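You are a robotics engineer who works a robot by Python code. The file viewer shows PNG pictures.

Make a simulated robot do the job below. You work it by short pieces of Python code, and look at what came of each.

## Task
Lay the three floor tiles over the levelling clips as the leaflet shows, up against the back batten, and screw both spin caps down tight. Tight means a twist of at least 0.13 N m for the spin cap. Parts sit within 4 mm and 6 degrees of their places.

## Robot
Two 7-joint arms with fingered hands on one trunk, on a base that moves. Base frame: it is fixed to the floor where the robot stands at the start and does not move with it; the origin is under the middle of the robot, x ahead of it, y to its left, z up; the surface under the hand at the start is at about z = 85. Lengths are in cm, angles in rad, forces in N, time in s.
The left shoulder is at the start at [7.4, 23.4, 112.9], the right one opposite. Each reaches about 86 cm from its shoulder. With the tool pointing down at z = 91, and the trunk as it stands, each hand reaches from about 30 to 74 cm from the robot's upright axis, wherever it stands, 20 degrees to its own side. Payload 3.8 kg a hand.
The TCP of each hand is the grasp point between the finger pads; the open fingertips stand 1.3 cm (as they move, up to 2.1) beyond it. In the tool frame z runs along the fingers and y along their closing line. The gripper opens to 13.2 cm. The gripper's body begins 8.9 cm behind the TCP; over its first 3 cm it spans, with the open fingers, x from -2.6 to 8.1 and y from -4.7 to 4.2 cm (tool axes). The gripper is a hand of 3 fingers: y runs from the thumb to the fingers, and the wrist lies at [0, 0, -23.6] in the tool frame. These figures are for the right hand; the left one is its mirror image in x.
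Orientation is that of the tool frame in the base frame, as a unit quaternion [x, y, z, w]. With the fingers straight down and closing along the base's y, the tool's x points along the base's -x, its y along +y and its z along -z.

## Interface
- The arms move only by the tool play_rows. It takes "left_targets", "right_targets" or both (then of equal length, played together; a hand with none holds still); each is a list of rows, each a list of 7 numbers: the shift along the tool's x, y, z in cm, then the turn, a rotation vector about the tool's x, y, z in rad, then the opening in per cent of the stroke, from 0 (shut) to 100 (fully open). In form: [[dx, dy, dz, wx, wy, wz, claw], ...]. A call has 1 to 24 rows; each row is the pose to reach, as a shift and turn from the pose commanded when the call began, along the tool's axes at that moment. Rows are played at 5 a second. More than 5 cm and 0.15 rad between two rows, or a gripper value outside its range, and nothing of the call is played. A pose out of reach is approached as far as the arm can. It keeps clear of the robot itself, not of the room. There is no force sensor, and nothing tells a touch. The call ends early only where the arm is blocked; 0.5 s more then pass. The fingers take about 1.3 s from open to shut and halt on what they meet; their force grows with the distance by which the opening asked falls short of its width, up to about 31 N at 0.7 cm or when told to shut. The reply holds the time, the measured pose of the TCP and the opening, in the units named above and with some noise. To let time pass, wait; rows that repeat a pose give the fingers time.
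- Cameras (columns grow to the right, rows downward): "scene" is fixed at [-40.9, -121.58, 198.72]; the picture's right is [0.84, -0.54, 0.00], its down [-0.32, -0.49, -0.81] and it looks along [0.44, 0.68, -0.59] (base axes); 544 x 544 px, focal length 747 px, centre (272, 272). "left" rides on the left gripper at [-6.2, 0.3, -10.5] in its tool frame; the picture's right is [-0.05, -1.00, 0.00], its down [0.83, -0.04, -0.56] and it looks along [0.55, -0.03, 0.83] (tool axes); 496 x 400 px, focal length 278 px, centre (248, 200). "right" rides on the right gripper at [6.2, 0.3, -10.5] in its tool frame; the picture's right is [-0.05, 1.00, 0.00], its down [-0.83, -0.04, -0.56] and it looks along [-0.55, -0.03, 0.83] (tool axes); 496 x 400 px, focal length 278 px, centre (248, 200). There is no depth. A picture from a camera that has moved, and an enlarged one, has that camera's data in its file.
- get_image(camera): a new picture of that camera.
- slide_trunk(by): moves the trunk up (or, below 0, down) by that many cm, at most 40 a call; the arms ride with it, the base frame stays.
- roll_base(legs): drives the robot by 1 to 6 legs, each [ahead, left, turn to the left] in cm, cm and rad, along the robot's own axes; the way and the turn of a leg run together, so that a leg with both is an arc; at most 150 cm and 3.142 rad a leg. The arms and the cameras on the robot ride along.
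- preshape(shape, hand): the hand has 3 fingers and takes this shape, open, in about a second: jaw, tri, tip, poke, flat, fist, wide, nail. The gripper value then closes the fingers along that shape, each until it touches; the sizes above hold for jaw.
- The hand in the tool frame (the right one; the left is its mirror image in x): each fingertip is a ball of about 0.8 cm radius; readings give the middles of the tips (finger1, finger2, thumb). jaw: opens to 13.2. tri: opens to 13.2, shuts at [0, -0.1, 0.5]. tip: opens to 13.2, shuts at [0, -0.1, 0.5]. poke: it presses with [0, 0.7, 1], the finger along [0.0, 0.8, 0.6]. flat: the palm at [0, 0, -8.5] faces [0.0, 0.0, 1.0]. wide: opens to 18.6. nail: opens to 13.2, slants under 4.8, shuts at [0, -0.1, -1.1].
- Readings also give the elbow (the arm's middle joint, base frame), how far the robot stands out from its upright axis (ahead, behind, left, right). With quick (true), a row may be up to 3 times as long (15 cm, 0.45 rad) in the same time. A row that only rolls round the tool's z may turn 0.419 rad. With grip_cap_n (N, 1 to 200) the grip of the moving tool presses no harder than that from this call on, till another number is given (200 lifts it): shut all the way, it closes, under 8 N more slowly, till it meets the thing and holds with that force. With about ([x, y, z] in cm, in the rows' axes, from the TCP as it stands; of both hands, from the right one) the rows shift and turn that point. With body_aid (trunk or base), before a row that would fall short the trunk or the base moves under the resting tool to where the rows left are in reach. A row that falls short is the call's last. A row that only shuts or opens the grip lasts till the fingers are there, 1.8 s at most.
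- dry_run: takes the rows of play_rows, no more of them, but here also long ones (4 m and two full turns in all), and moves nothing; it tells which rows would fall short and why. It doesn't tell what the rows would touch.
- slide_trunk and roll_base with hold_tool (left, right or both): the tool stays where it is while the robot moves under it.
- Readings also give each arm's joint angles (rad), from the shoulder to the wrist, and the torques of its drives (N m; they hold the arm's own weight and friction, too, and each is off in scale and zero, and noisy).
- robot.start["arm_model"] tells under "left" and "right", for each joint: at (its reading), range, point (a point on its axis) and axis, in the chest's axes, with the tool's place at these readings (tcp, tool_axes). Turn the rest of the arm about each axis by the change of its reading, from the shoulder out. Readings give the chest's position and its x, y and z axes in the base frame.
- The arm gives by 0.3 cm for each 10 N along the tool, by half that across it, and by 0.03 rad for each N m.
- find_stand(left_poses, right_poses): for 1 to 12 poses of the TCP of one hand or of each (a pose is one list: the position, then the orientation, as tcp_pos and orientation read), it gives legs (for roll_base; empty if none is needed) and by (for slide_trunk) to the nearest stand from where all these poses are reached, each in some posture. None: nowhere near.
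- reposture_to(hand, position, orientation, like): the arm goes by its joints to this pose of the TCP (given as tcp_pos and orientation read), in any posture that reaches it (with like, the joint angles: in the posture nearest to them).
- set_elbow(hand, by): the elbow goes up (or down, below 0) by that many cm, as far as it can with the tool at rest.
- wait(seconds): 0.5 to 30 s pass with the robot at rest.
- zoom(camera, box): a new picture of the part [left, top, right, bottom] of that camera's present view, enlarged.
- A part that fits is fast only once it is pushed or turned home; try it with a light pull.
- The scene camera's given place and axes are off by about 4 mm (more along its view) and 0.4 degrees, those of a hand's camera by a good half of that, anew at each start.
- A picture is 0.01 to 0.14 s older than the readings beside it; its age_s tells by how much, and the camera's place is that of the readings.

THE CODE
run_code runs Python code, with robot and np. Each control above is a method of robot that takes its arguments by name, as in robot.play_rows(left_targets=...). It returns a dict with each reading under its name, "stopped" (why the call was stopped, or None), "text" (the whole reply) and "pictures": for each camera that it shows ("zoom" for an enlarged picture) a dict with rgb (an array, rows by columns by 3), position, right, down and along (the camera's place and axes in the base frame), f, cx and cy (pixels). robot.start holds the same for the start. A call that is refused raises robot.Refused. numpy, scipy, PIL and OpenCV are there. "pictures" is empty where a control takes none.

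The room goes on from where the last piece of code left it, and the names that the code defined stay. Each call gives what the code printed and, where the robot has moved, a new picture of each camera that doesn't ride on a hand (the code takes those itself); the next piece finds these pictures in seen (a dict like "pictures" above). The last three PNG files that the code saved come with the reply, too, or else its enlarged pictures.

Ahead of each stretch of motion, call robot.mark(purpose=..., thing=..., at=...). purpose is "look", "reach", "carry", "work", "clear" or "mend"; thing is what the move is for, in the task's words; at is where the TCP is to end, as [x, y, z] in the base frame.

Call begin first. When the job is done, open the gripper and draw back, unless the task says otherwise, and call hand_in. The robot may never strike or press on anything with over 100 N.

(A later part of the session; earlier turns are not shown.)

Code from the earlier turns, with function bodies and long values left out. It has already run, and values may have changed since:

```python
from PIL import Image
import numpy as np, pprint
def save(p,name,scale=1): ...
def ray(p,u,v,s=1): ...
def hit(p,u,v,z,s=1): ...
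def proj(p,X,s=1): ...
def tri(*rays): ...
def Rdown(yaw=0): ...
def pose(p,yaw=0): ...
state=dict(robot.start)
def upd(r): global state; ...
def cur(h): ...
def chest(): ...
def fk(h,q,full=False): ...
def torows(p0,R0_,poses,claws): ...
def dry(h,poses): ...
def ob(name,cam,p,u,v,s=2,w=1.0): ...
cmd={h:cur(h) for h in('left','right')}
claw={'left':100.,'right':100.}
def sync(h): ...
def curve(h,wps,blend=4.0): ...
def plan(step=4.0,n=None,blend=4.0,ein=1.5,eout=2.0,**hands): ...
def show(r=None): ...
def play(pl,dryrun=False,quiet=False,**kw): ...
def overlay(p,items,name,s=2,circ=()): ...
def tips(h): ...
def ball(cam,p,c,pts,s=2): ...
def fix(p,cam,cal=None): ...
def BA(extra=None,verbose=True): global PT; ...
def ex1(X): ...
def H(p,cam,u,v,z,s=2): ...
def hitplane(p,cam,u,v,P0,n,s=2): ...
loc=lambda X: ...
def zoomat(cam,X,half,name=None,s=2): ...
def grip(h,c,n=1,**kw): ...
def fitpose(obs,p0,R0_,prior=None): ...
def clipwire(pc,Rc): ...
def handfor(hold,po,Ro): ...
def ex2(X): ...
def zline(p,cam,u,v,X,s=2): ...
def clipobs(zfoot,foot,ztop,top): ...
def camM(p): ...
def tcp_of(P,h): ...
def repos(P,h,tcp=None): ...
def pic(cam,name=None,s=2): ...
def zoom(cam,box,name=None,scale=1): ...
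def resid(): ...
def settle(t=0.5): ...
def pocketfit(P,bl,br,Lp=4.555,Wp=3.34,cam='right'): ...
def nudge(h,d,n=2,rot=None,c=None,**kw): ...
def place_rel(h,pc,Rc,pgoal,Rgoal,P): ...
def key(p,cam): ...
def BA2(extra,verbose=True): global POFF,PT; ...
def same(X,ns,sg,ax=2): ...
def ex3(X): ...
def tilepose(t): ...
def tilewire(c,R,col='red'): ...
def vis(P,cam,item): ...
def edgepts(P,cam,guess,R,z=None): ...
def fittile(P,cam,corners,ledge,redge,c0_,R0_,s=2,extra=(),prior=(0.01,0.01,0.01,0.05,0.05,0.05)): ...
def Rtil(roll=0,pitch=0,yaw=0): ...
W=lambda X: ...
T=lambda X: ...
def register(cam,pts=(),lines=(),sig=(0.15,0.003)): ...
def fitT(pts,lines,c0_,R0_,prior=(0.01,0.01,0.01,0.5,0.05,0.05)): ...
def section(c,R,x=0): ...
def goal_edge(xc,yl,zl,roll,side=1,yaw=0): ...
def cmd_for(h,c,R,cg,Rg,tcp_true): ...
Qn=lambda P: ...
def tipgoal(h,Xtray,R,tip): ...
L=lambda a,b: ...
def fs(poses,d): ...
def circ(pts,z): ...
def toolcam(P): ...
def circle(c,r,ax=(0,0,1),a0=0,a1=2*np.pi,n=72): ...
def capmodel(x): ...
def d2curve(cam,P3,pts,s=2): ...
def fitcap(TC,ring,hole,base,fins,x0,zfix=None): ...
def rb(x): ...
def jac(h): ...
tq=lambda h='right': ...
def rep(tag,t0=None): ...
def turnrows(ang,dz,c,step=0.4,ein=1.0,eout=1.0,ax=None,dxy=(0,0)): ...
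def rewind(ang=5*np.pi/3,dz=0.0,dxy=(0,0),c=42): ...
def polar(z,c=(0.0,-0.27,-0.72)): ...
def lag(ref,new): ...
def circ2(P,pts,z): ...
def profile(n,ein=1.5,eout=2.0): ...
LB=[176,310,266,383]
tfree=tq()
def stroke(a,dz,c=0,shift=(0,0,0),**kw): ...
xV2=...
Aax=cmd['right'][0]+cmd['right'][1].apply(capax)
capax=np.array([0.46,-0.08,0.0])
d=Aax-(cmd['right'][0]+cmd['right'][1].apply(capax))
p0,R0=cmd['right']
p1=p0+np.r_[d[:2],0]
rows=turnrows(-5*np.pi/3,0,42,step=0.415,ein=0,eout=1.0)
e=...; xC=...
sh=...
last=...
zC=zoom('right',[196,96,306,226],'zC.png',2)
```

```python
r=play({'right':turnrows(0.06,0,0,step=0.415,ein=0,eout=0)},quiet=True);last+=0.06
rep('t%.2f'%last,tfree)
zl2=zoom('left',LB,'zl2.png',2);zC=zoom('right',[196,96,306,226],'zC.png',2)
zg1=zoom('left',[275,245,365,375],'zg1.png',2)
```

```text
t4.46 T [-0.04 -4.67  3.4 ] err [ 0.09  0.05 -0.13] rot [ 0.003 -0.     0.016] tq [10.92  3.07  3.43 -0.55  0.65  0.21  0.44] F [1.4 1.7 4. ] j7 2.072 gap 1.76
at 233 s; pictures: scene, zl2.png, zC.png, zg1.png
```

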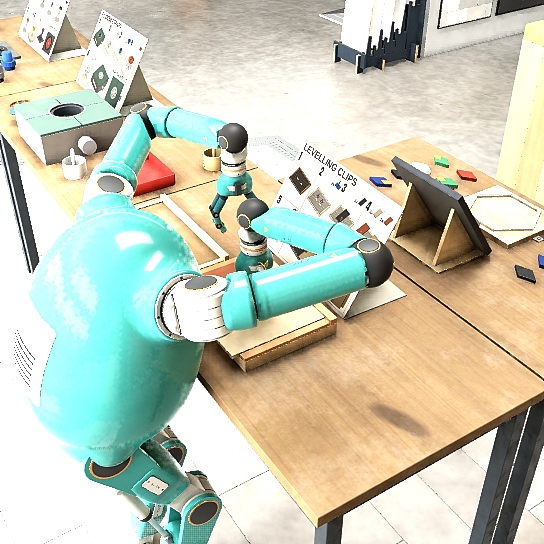

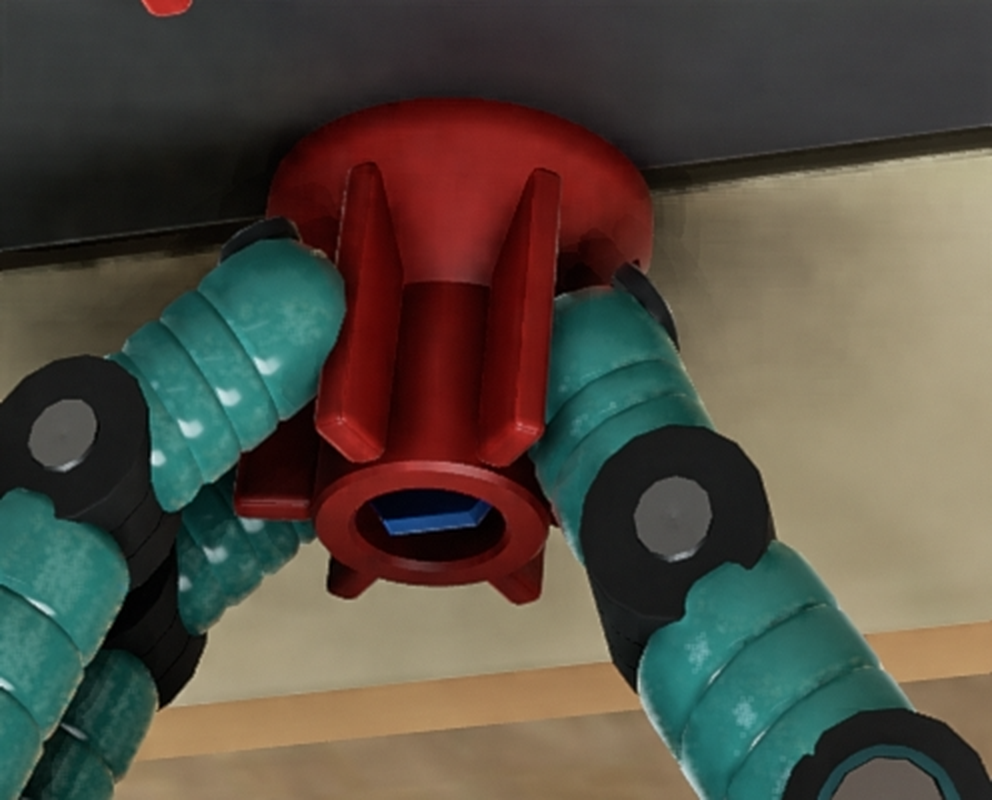

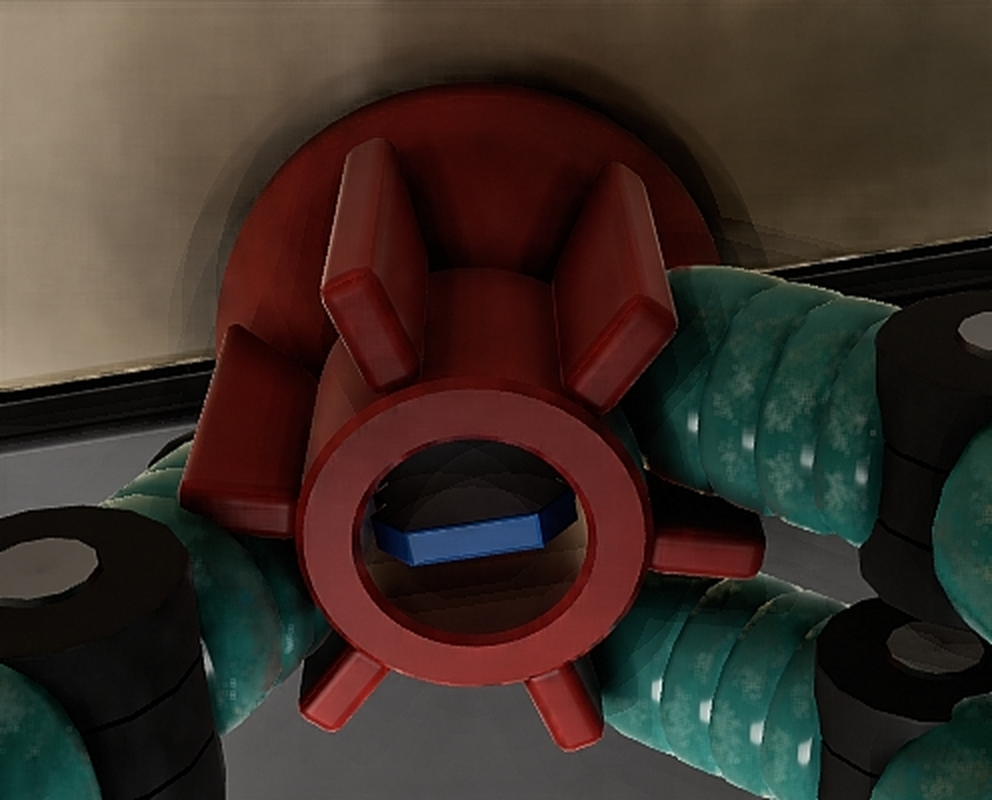

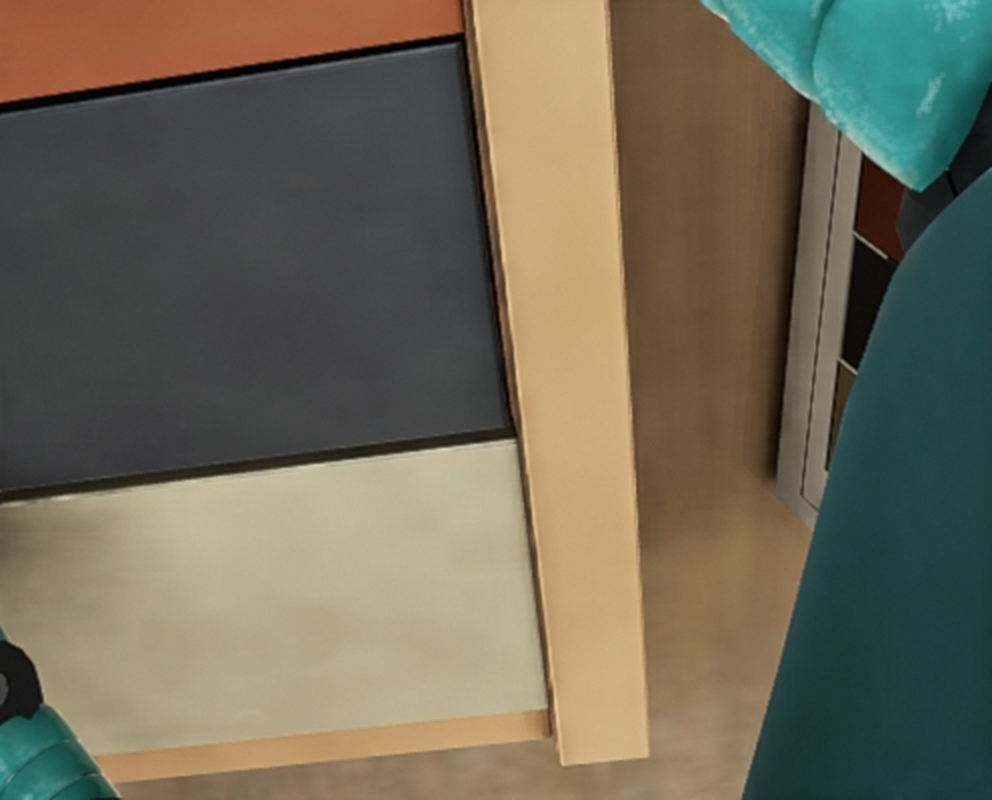

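```python
p0,R0=cmd['right'];yaw_now=np.degrees((R0*Rdown(0).inv()).as_rotvec()[2]);print(yaw_now)
pe=np.array([33,-27,102.])
robot.mark(purpose="clear",thing="second spin cap and the tiles",at=[float(x) for x in pe])
claw['right']=48
pl=plan(step=4.0,ein=1.3,eout=2.0,blend=3,right=[(p0+[0,0,6.0],R0,48),(pe,Rdown(np.radians(92)),70)])
n=len(pl['right'])
pl2=plan(n=n,ein=2,eout=2.5,left=[(np.array([35,30,102.]),Rdown(np.radians(80)),70)])
pl={'right':[(p0,R0,48)]+pl['right'],'left':[(cmd['left'][0],cmd['left'][1],claw['left'])]+pl2['left']}
r=play(pl,grip_cap_n=200)
pR=pic('right','R.png',2);pL=pic('left','L.png',2)
```

```text
82.92840297666248
left [ 35.22  29.81 101.96] err [ 0.22 -0.19 -0.04] rot err [-0.003  0.    -0.007] gap 9.09 q [1.674, 1.733, -0.895, 2.257, -1.157, 1.681, 0.819]
right [ 33.02 -27.06 101.91] err [ 0.02 -0.06 -0.09] rot err [0.004 0.001 0.005] gap 9.21 q [1.717, 1.716, -0.897, 2.351, -1.121, 1.665, 1.082]
t 236.7 chest [2.39, 0.16, 111.98] base [-0.36, -0.01, 0.0] stopped None
at 237 s; pictures: scene, R.png, L.png
```

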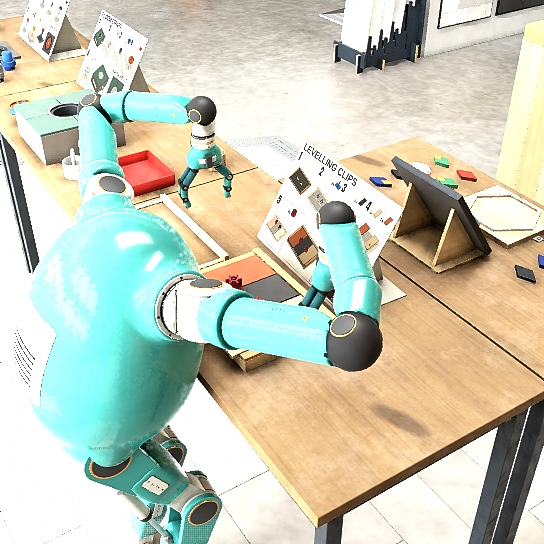

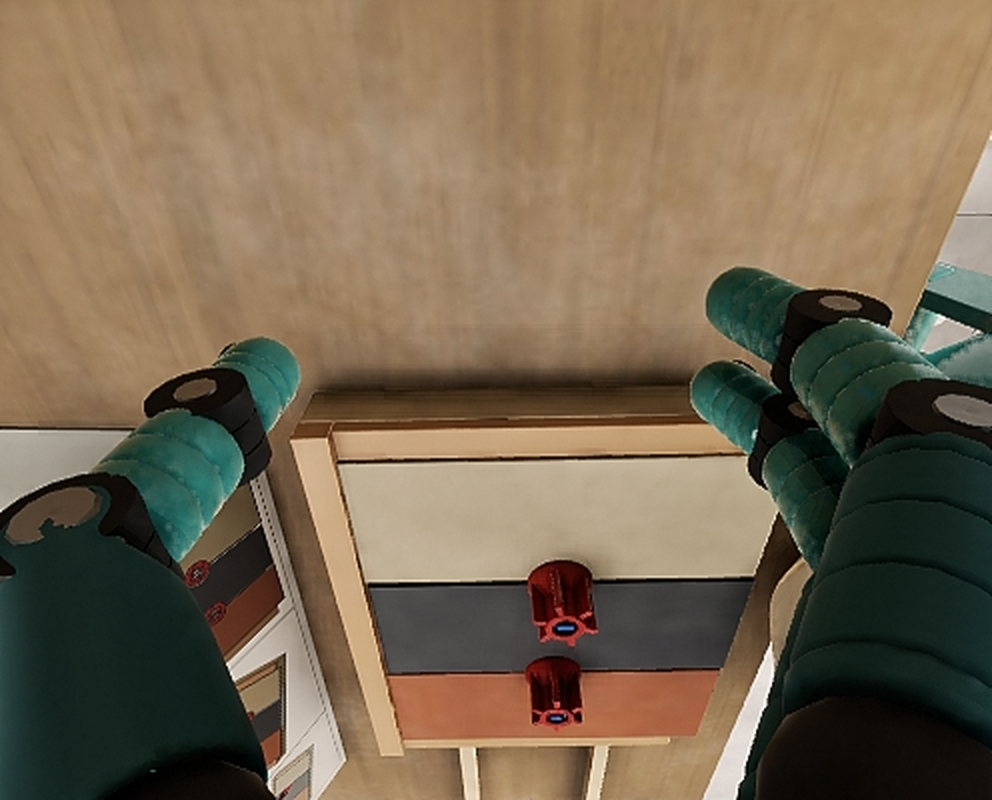

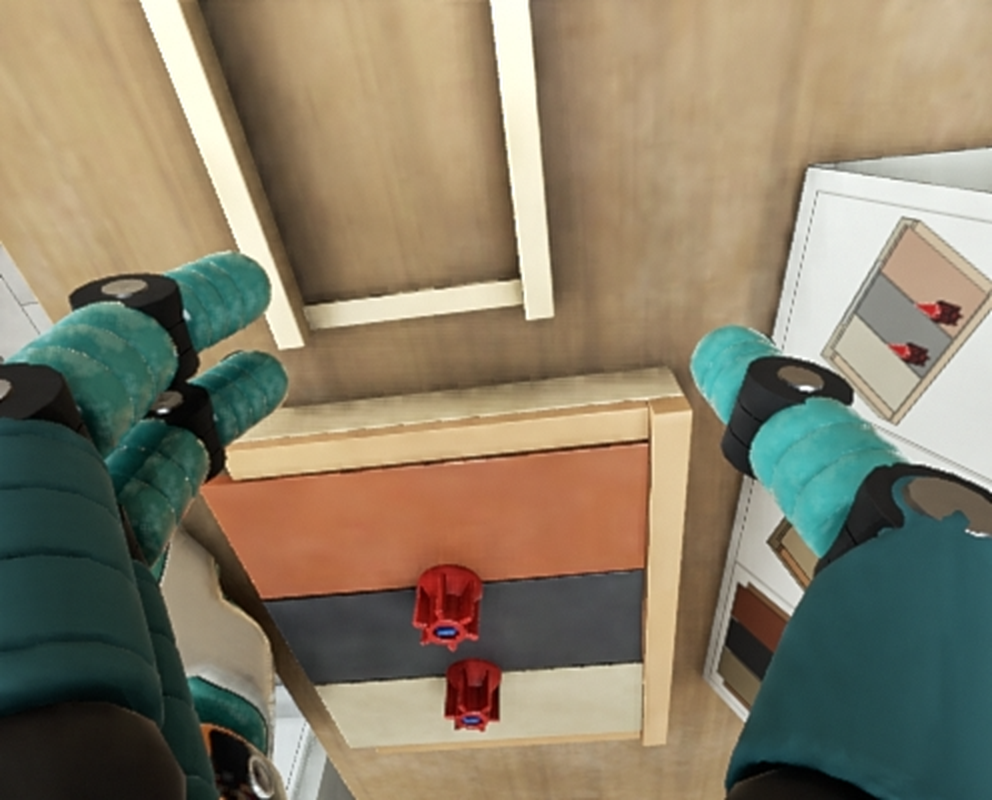

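```python
zf1=zoom('right',[235,272,330,372],'zf1.png',2)
zf2=zoom('left',[180,275,275,372],'zf2.png',2)
zf3=zoom('left',[95,190,355,385],'zf3.png',2)
```

```text
at 237 s; pictures: zf1.png, zf2.png, zf3.png
```

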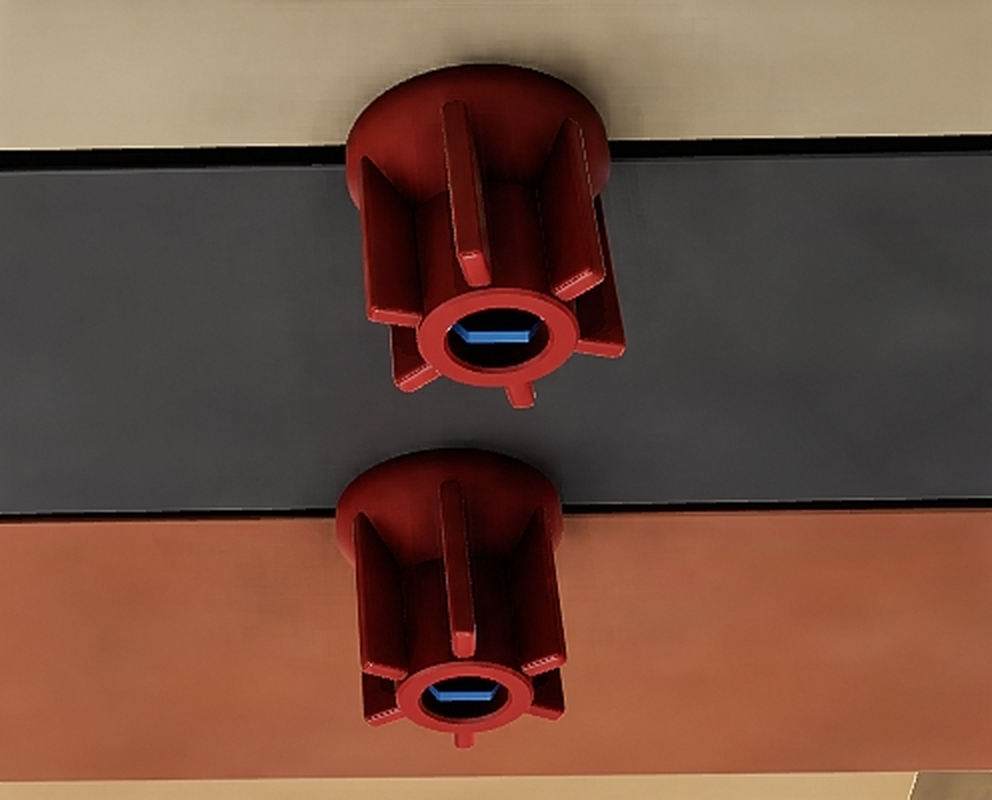

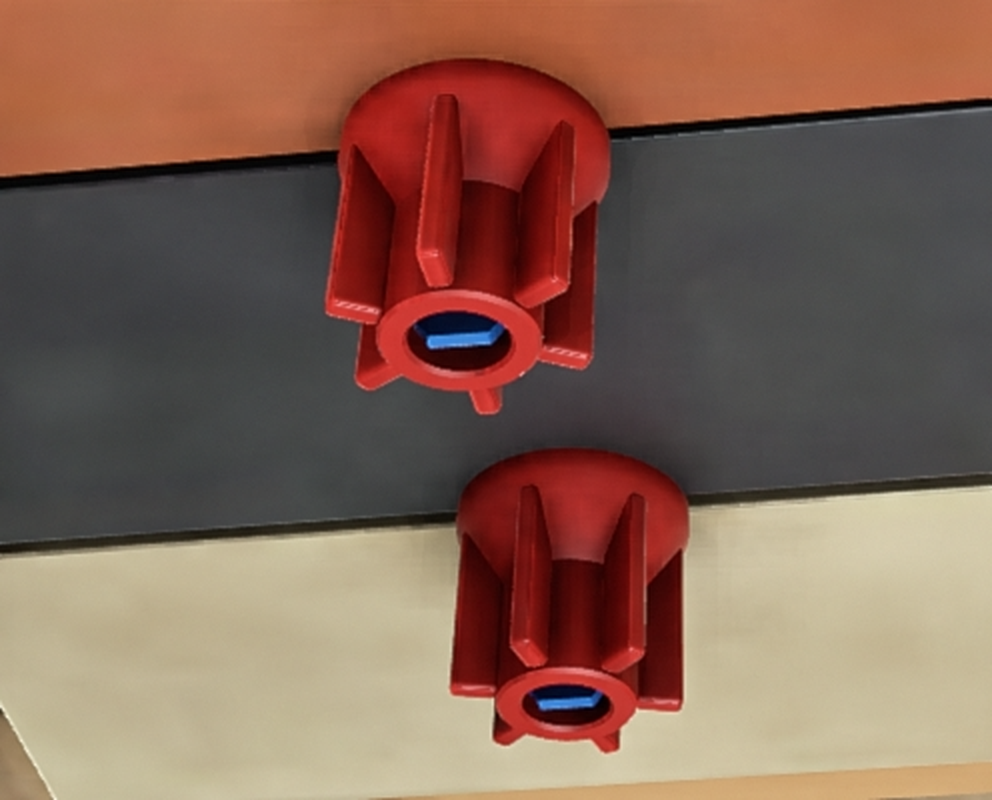

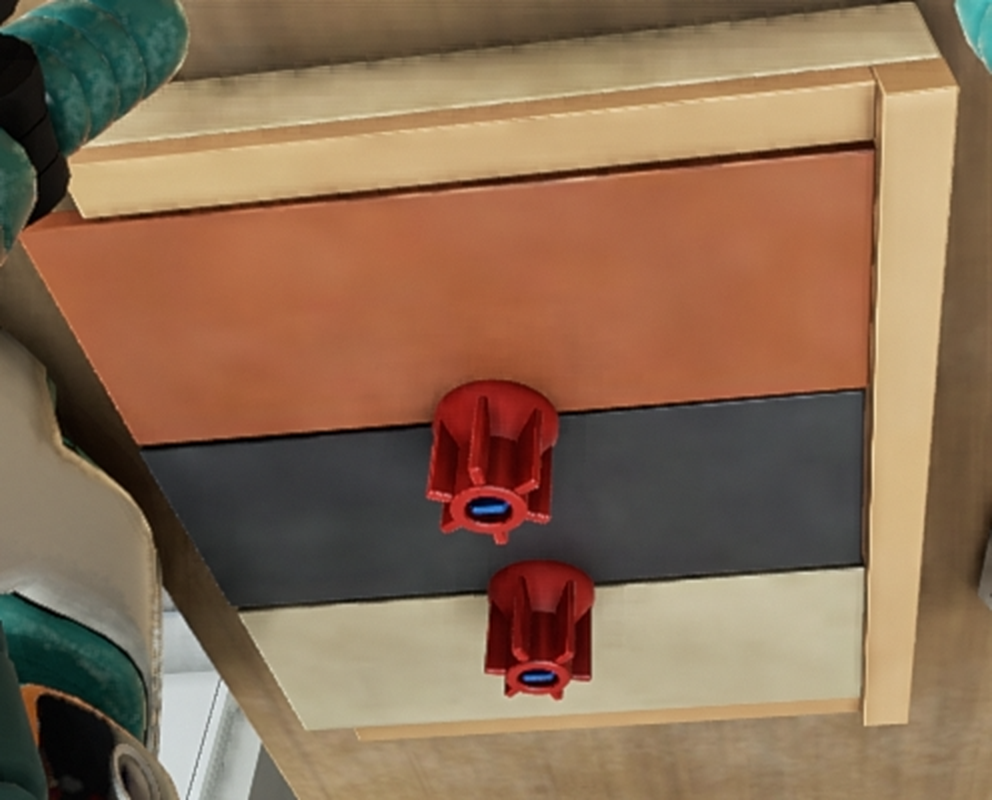

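```python
def finang(P,cam,pairs):
    out=[]
    for a_,b_ in pairs:
        X=H(P,cam,*a_,92.45)-H(P,cam,*b_,92.45);out.append(round(np.degrees(np.arctan2(X[1],X[0]))%60,1))
    return out
print('right cap (was 44.4)',finang(zf1,'right',[((470,253),(523,406)),((599,276),(402,387)),((369,314),(625,351))]))
print('left cap (was 33.3)',finang(zf2,'left',[((431,252),(488,413)),((563,283),(364,385)),((329,306),(591,361))]),finang(zf1,'right',[((464,634),(464,746)),((564,657),(367,720)),((364,666),(562,714))]))
for n_,(u,v) in dict(red_fl=(20,234),red_bl=(873,150),red_br=(866,388),red_fr=(140,445),dark_fl=(143,450),dark_bl=(862,393),dark_br=(861,564),dark_fr=(235,606),beige_fl=(238,612),beige_bl=(864,569),beige_br=(860,698),beige_fr=(307,730)).items():
    print(n_,T(H(zf3,'left',u,v,89.3)))
print('batten',T(H(zf3,'left',885,92,89.67)),T(H(zf3,'left',866,725,89.67)))
```

```text
right cap (was 44.4) [np.float64(44.8), np.float64(44.1), np.float64(45.7)]
left cap (was 33.3) [np.float64(31.9), np.float64(32.4), np.float64(33.3)] [np.float64(32.8), np.float64(31.9), np.float64(34.3)]
red_fl [-12.313  15.132   0.8  ]
red_bl [12.497 15.068  0.8  ]
red_br [12.459  5.005  0.8  ]
red_fr [-12.4     5.197   0.8  ]
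dark_fl [-12.397   4.918   0.8  ]
dark_bl [12.332  4.768  0.8  ]
dark_br [12.426 -5.301  0.8  ]
dark_fr [-12.353  -5.128   0.8  ]
beige_fl [-12.373  -5.572   0.8  ]
beige_bl [12.545 -5.659  0.8  ]
beige_br [ 12.514 -15.745   0.8  ]
beige_fr [-12.359 -15.563   0.8  ]
batten [12.685 17.293  1.17 ] [ 12.72  -17.411   1.17 ]
at 237 s; pictures: none, as the robot has not moved
```

```python
s0=robot.start['pictures']['scene']['rgb'];s1=pic('scene')['rgb']
Image.fromarray(np.hstack([s0,s1])).resize((1632,816),Image.LANCZOS).save('cmp.png')
zf4=zoom('right',[140,190,400,385],'zf4.png',2)
```

```text
at 237 s; pictures: cmp.png, zf4.png
```

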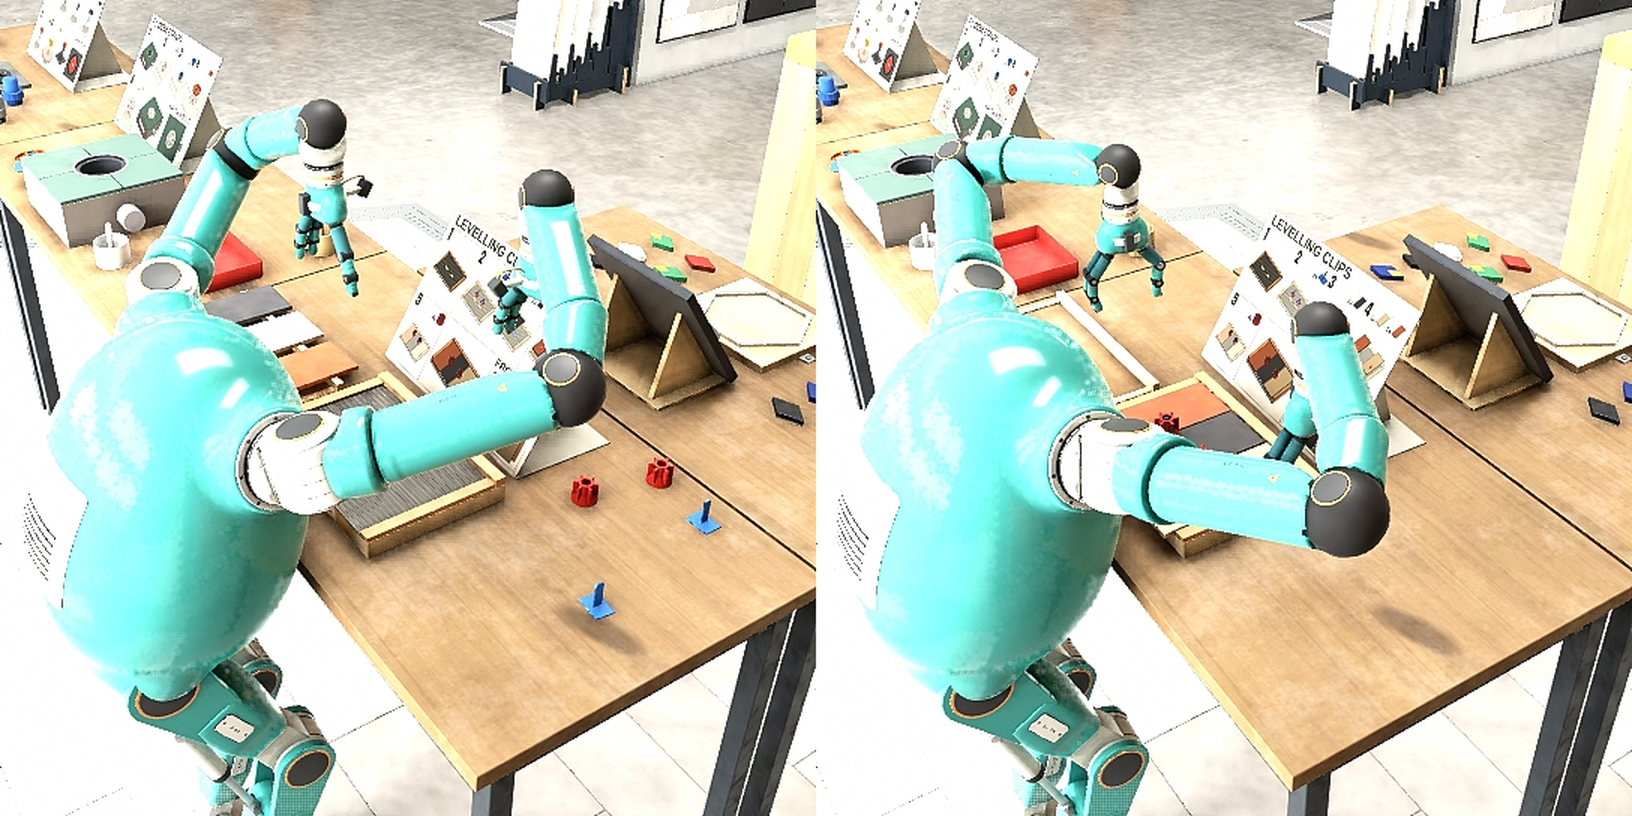

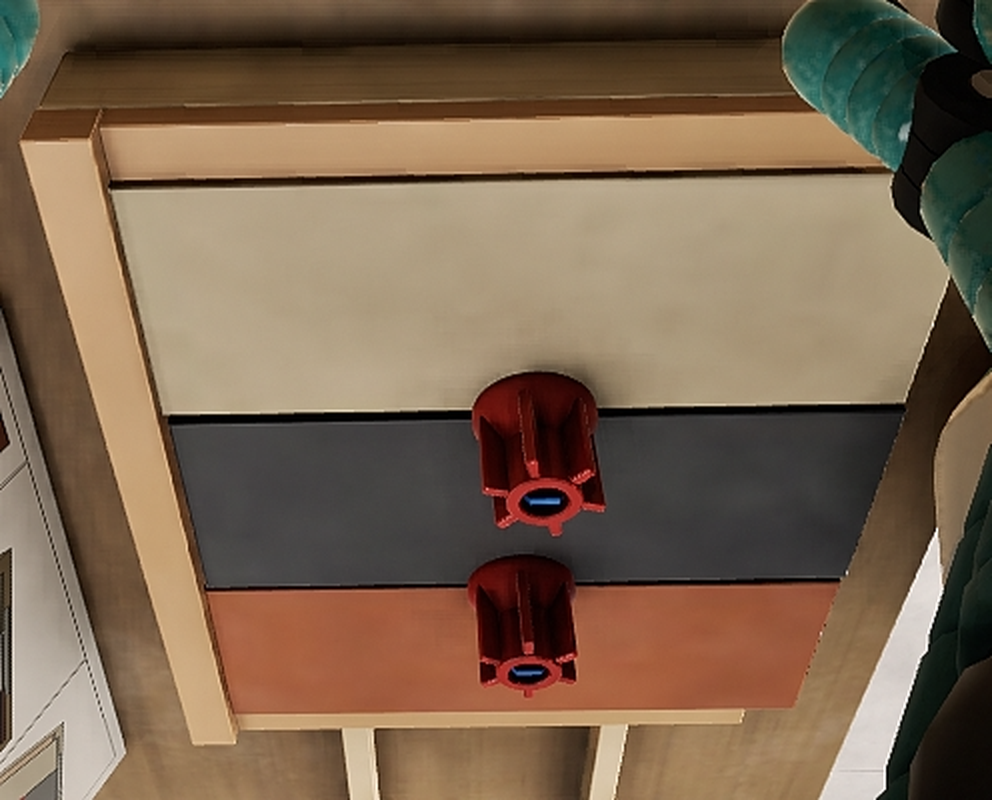

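Request:
hand_in()

```text
Handed in.
```

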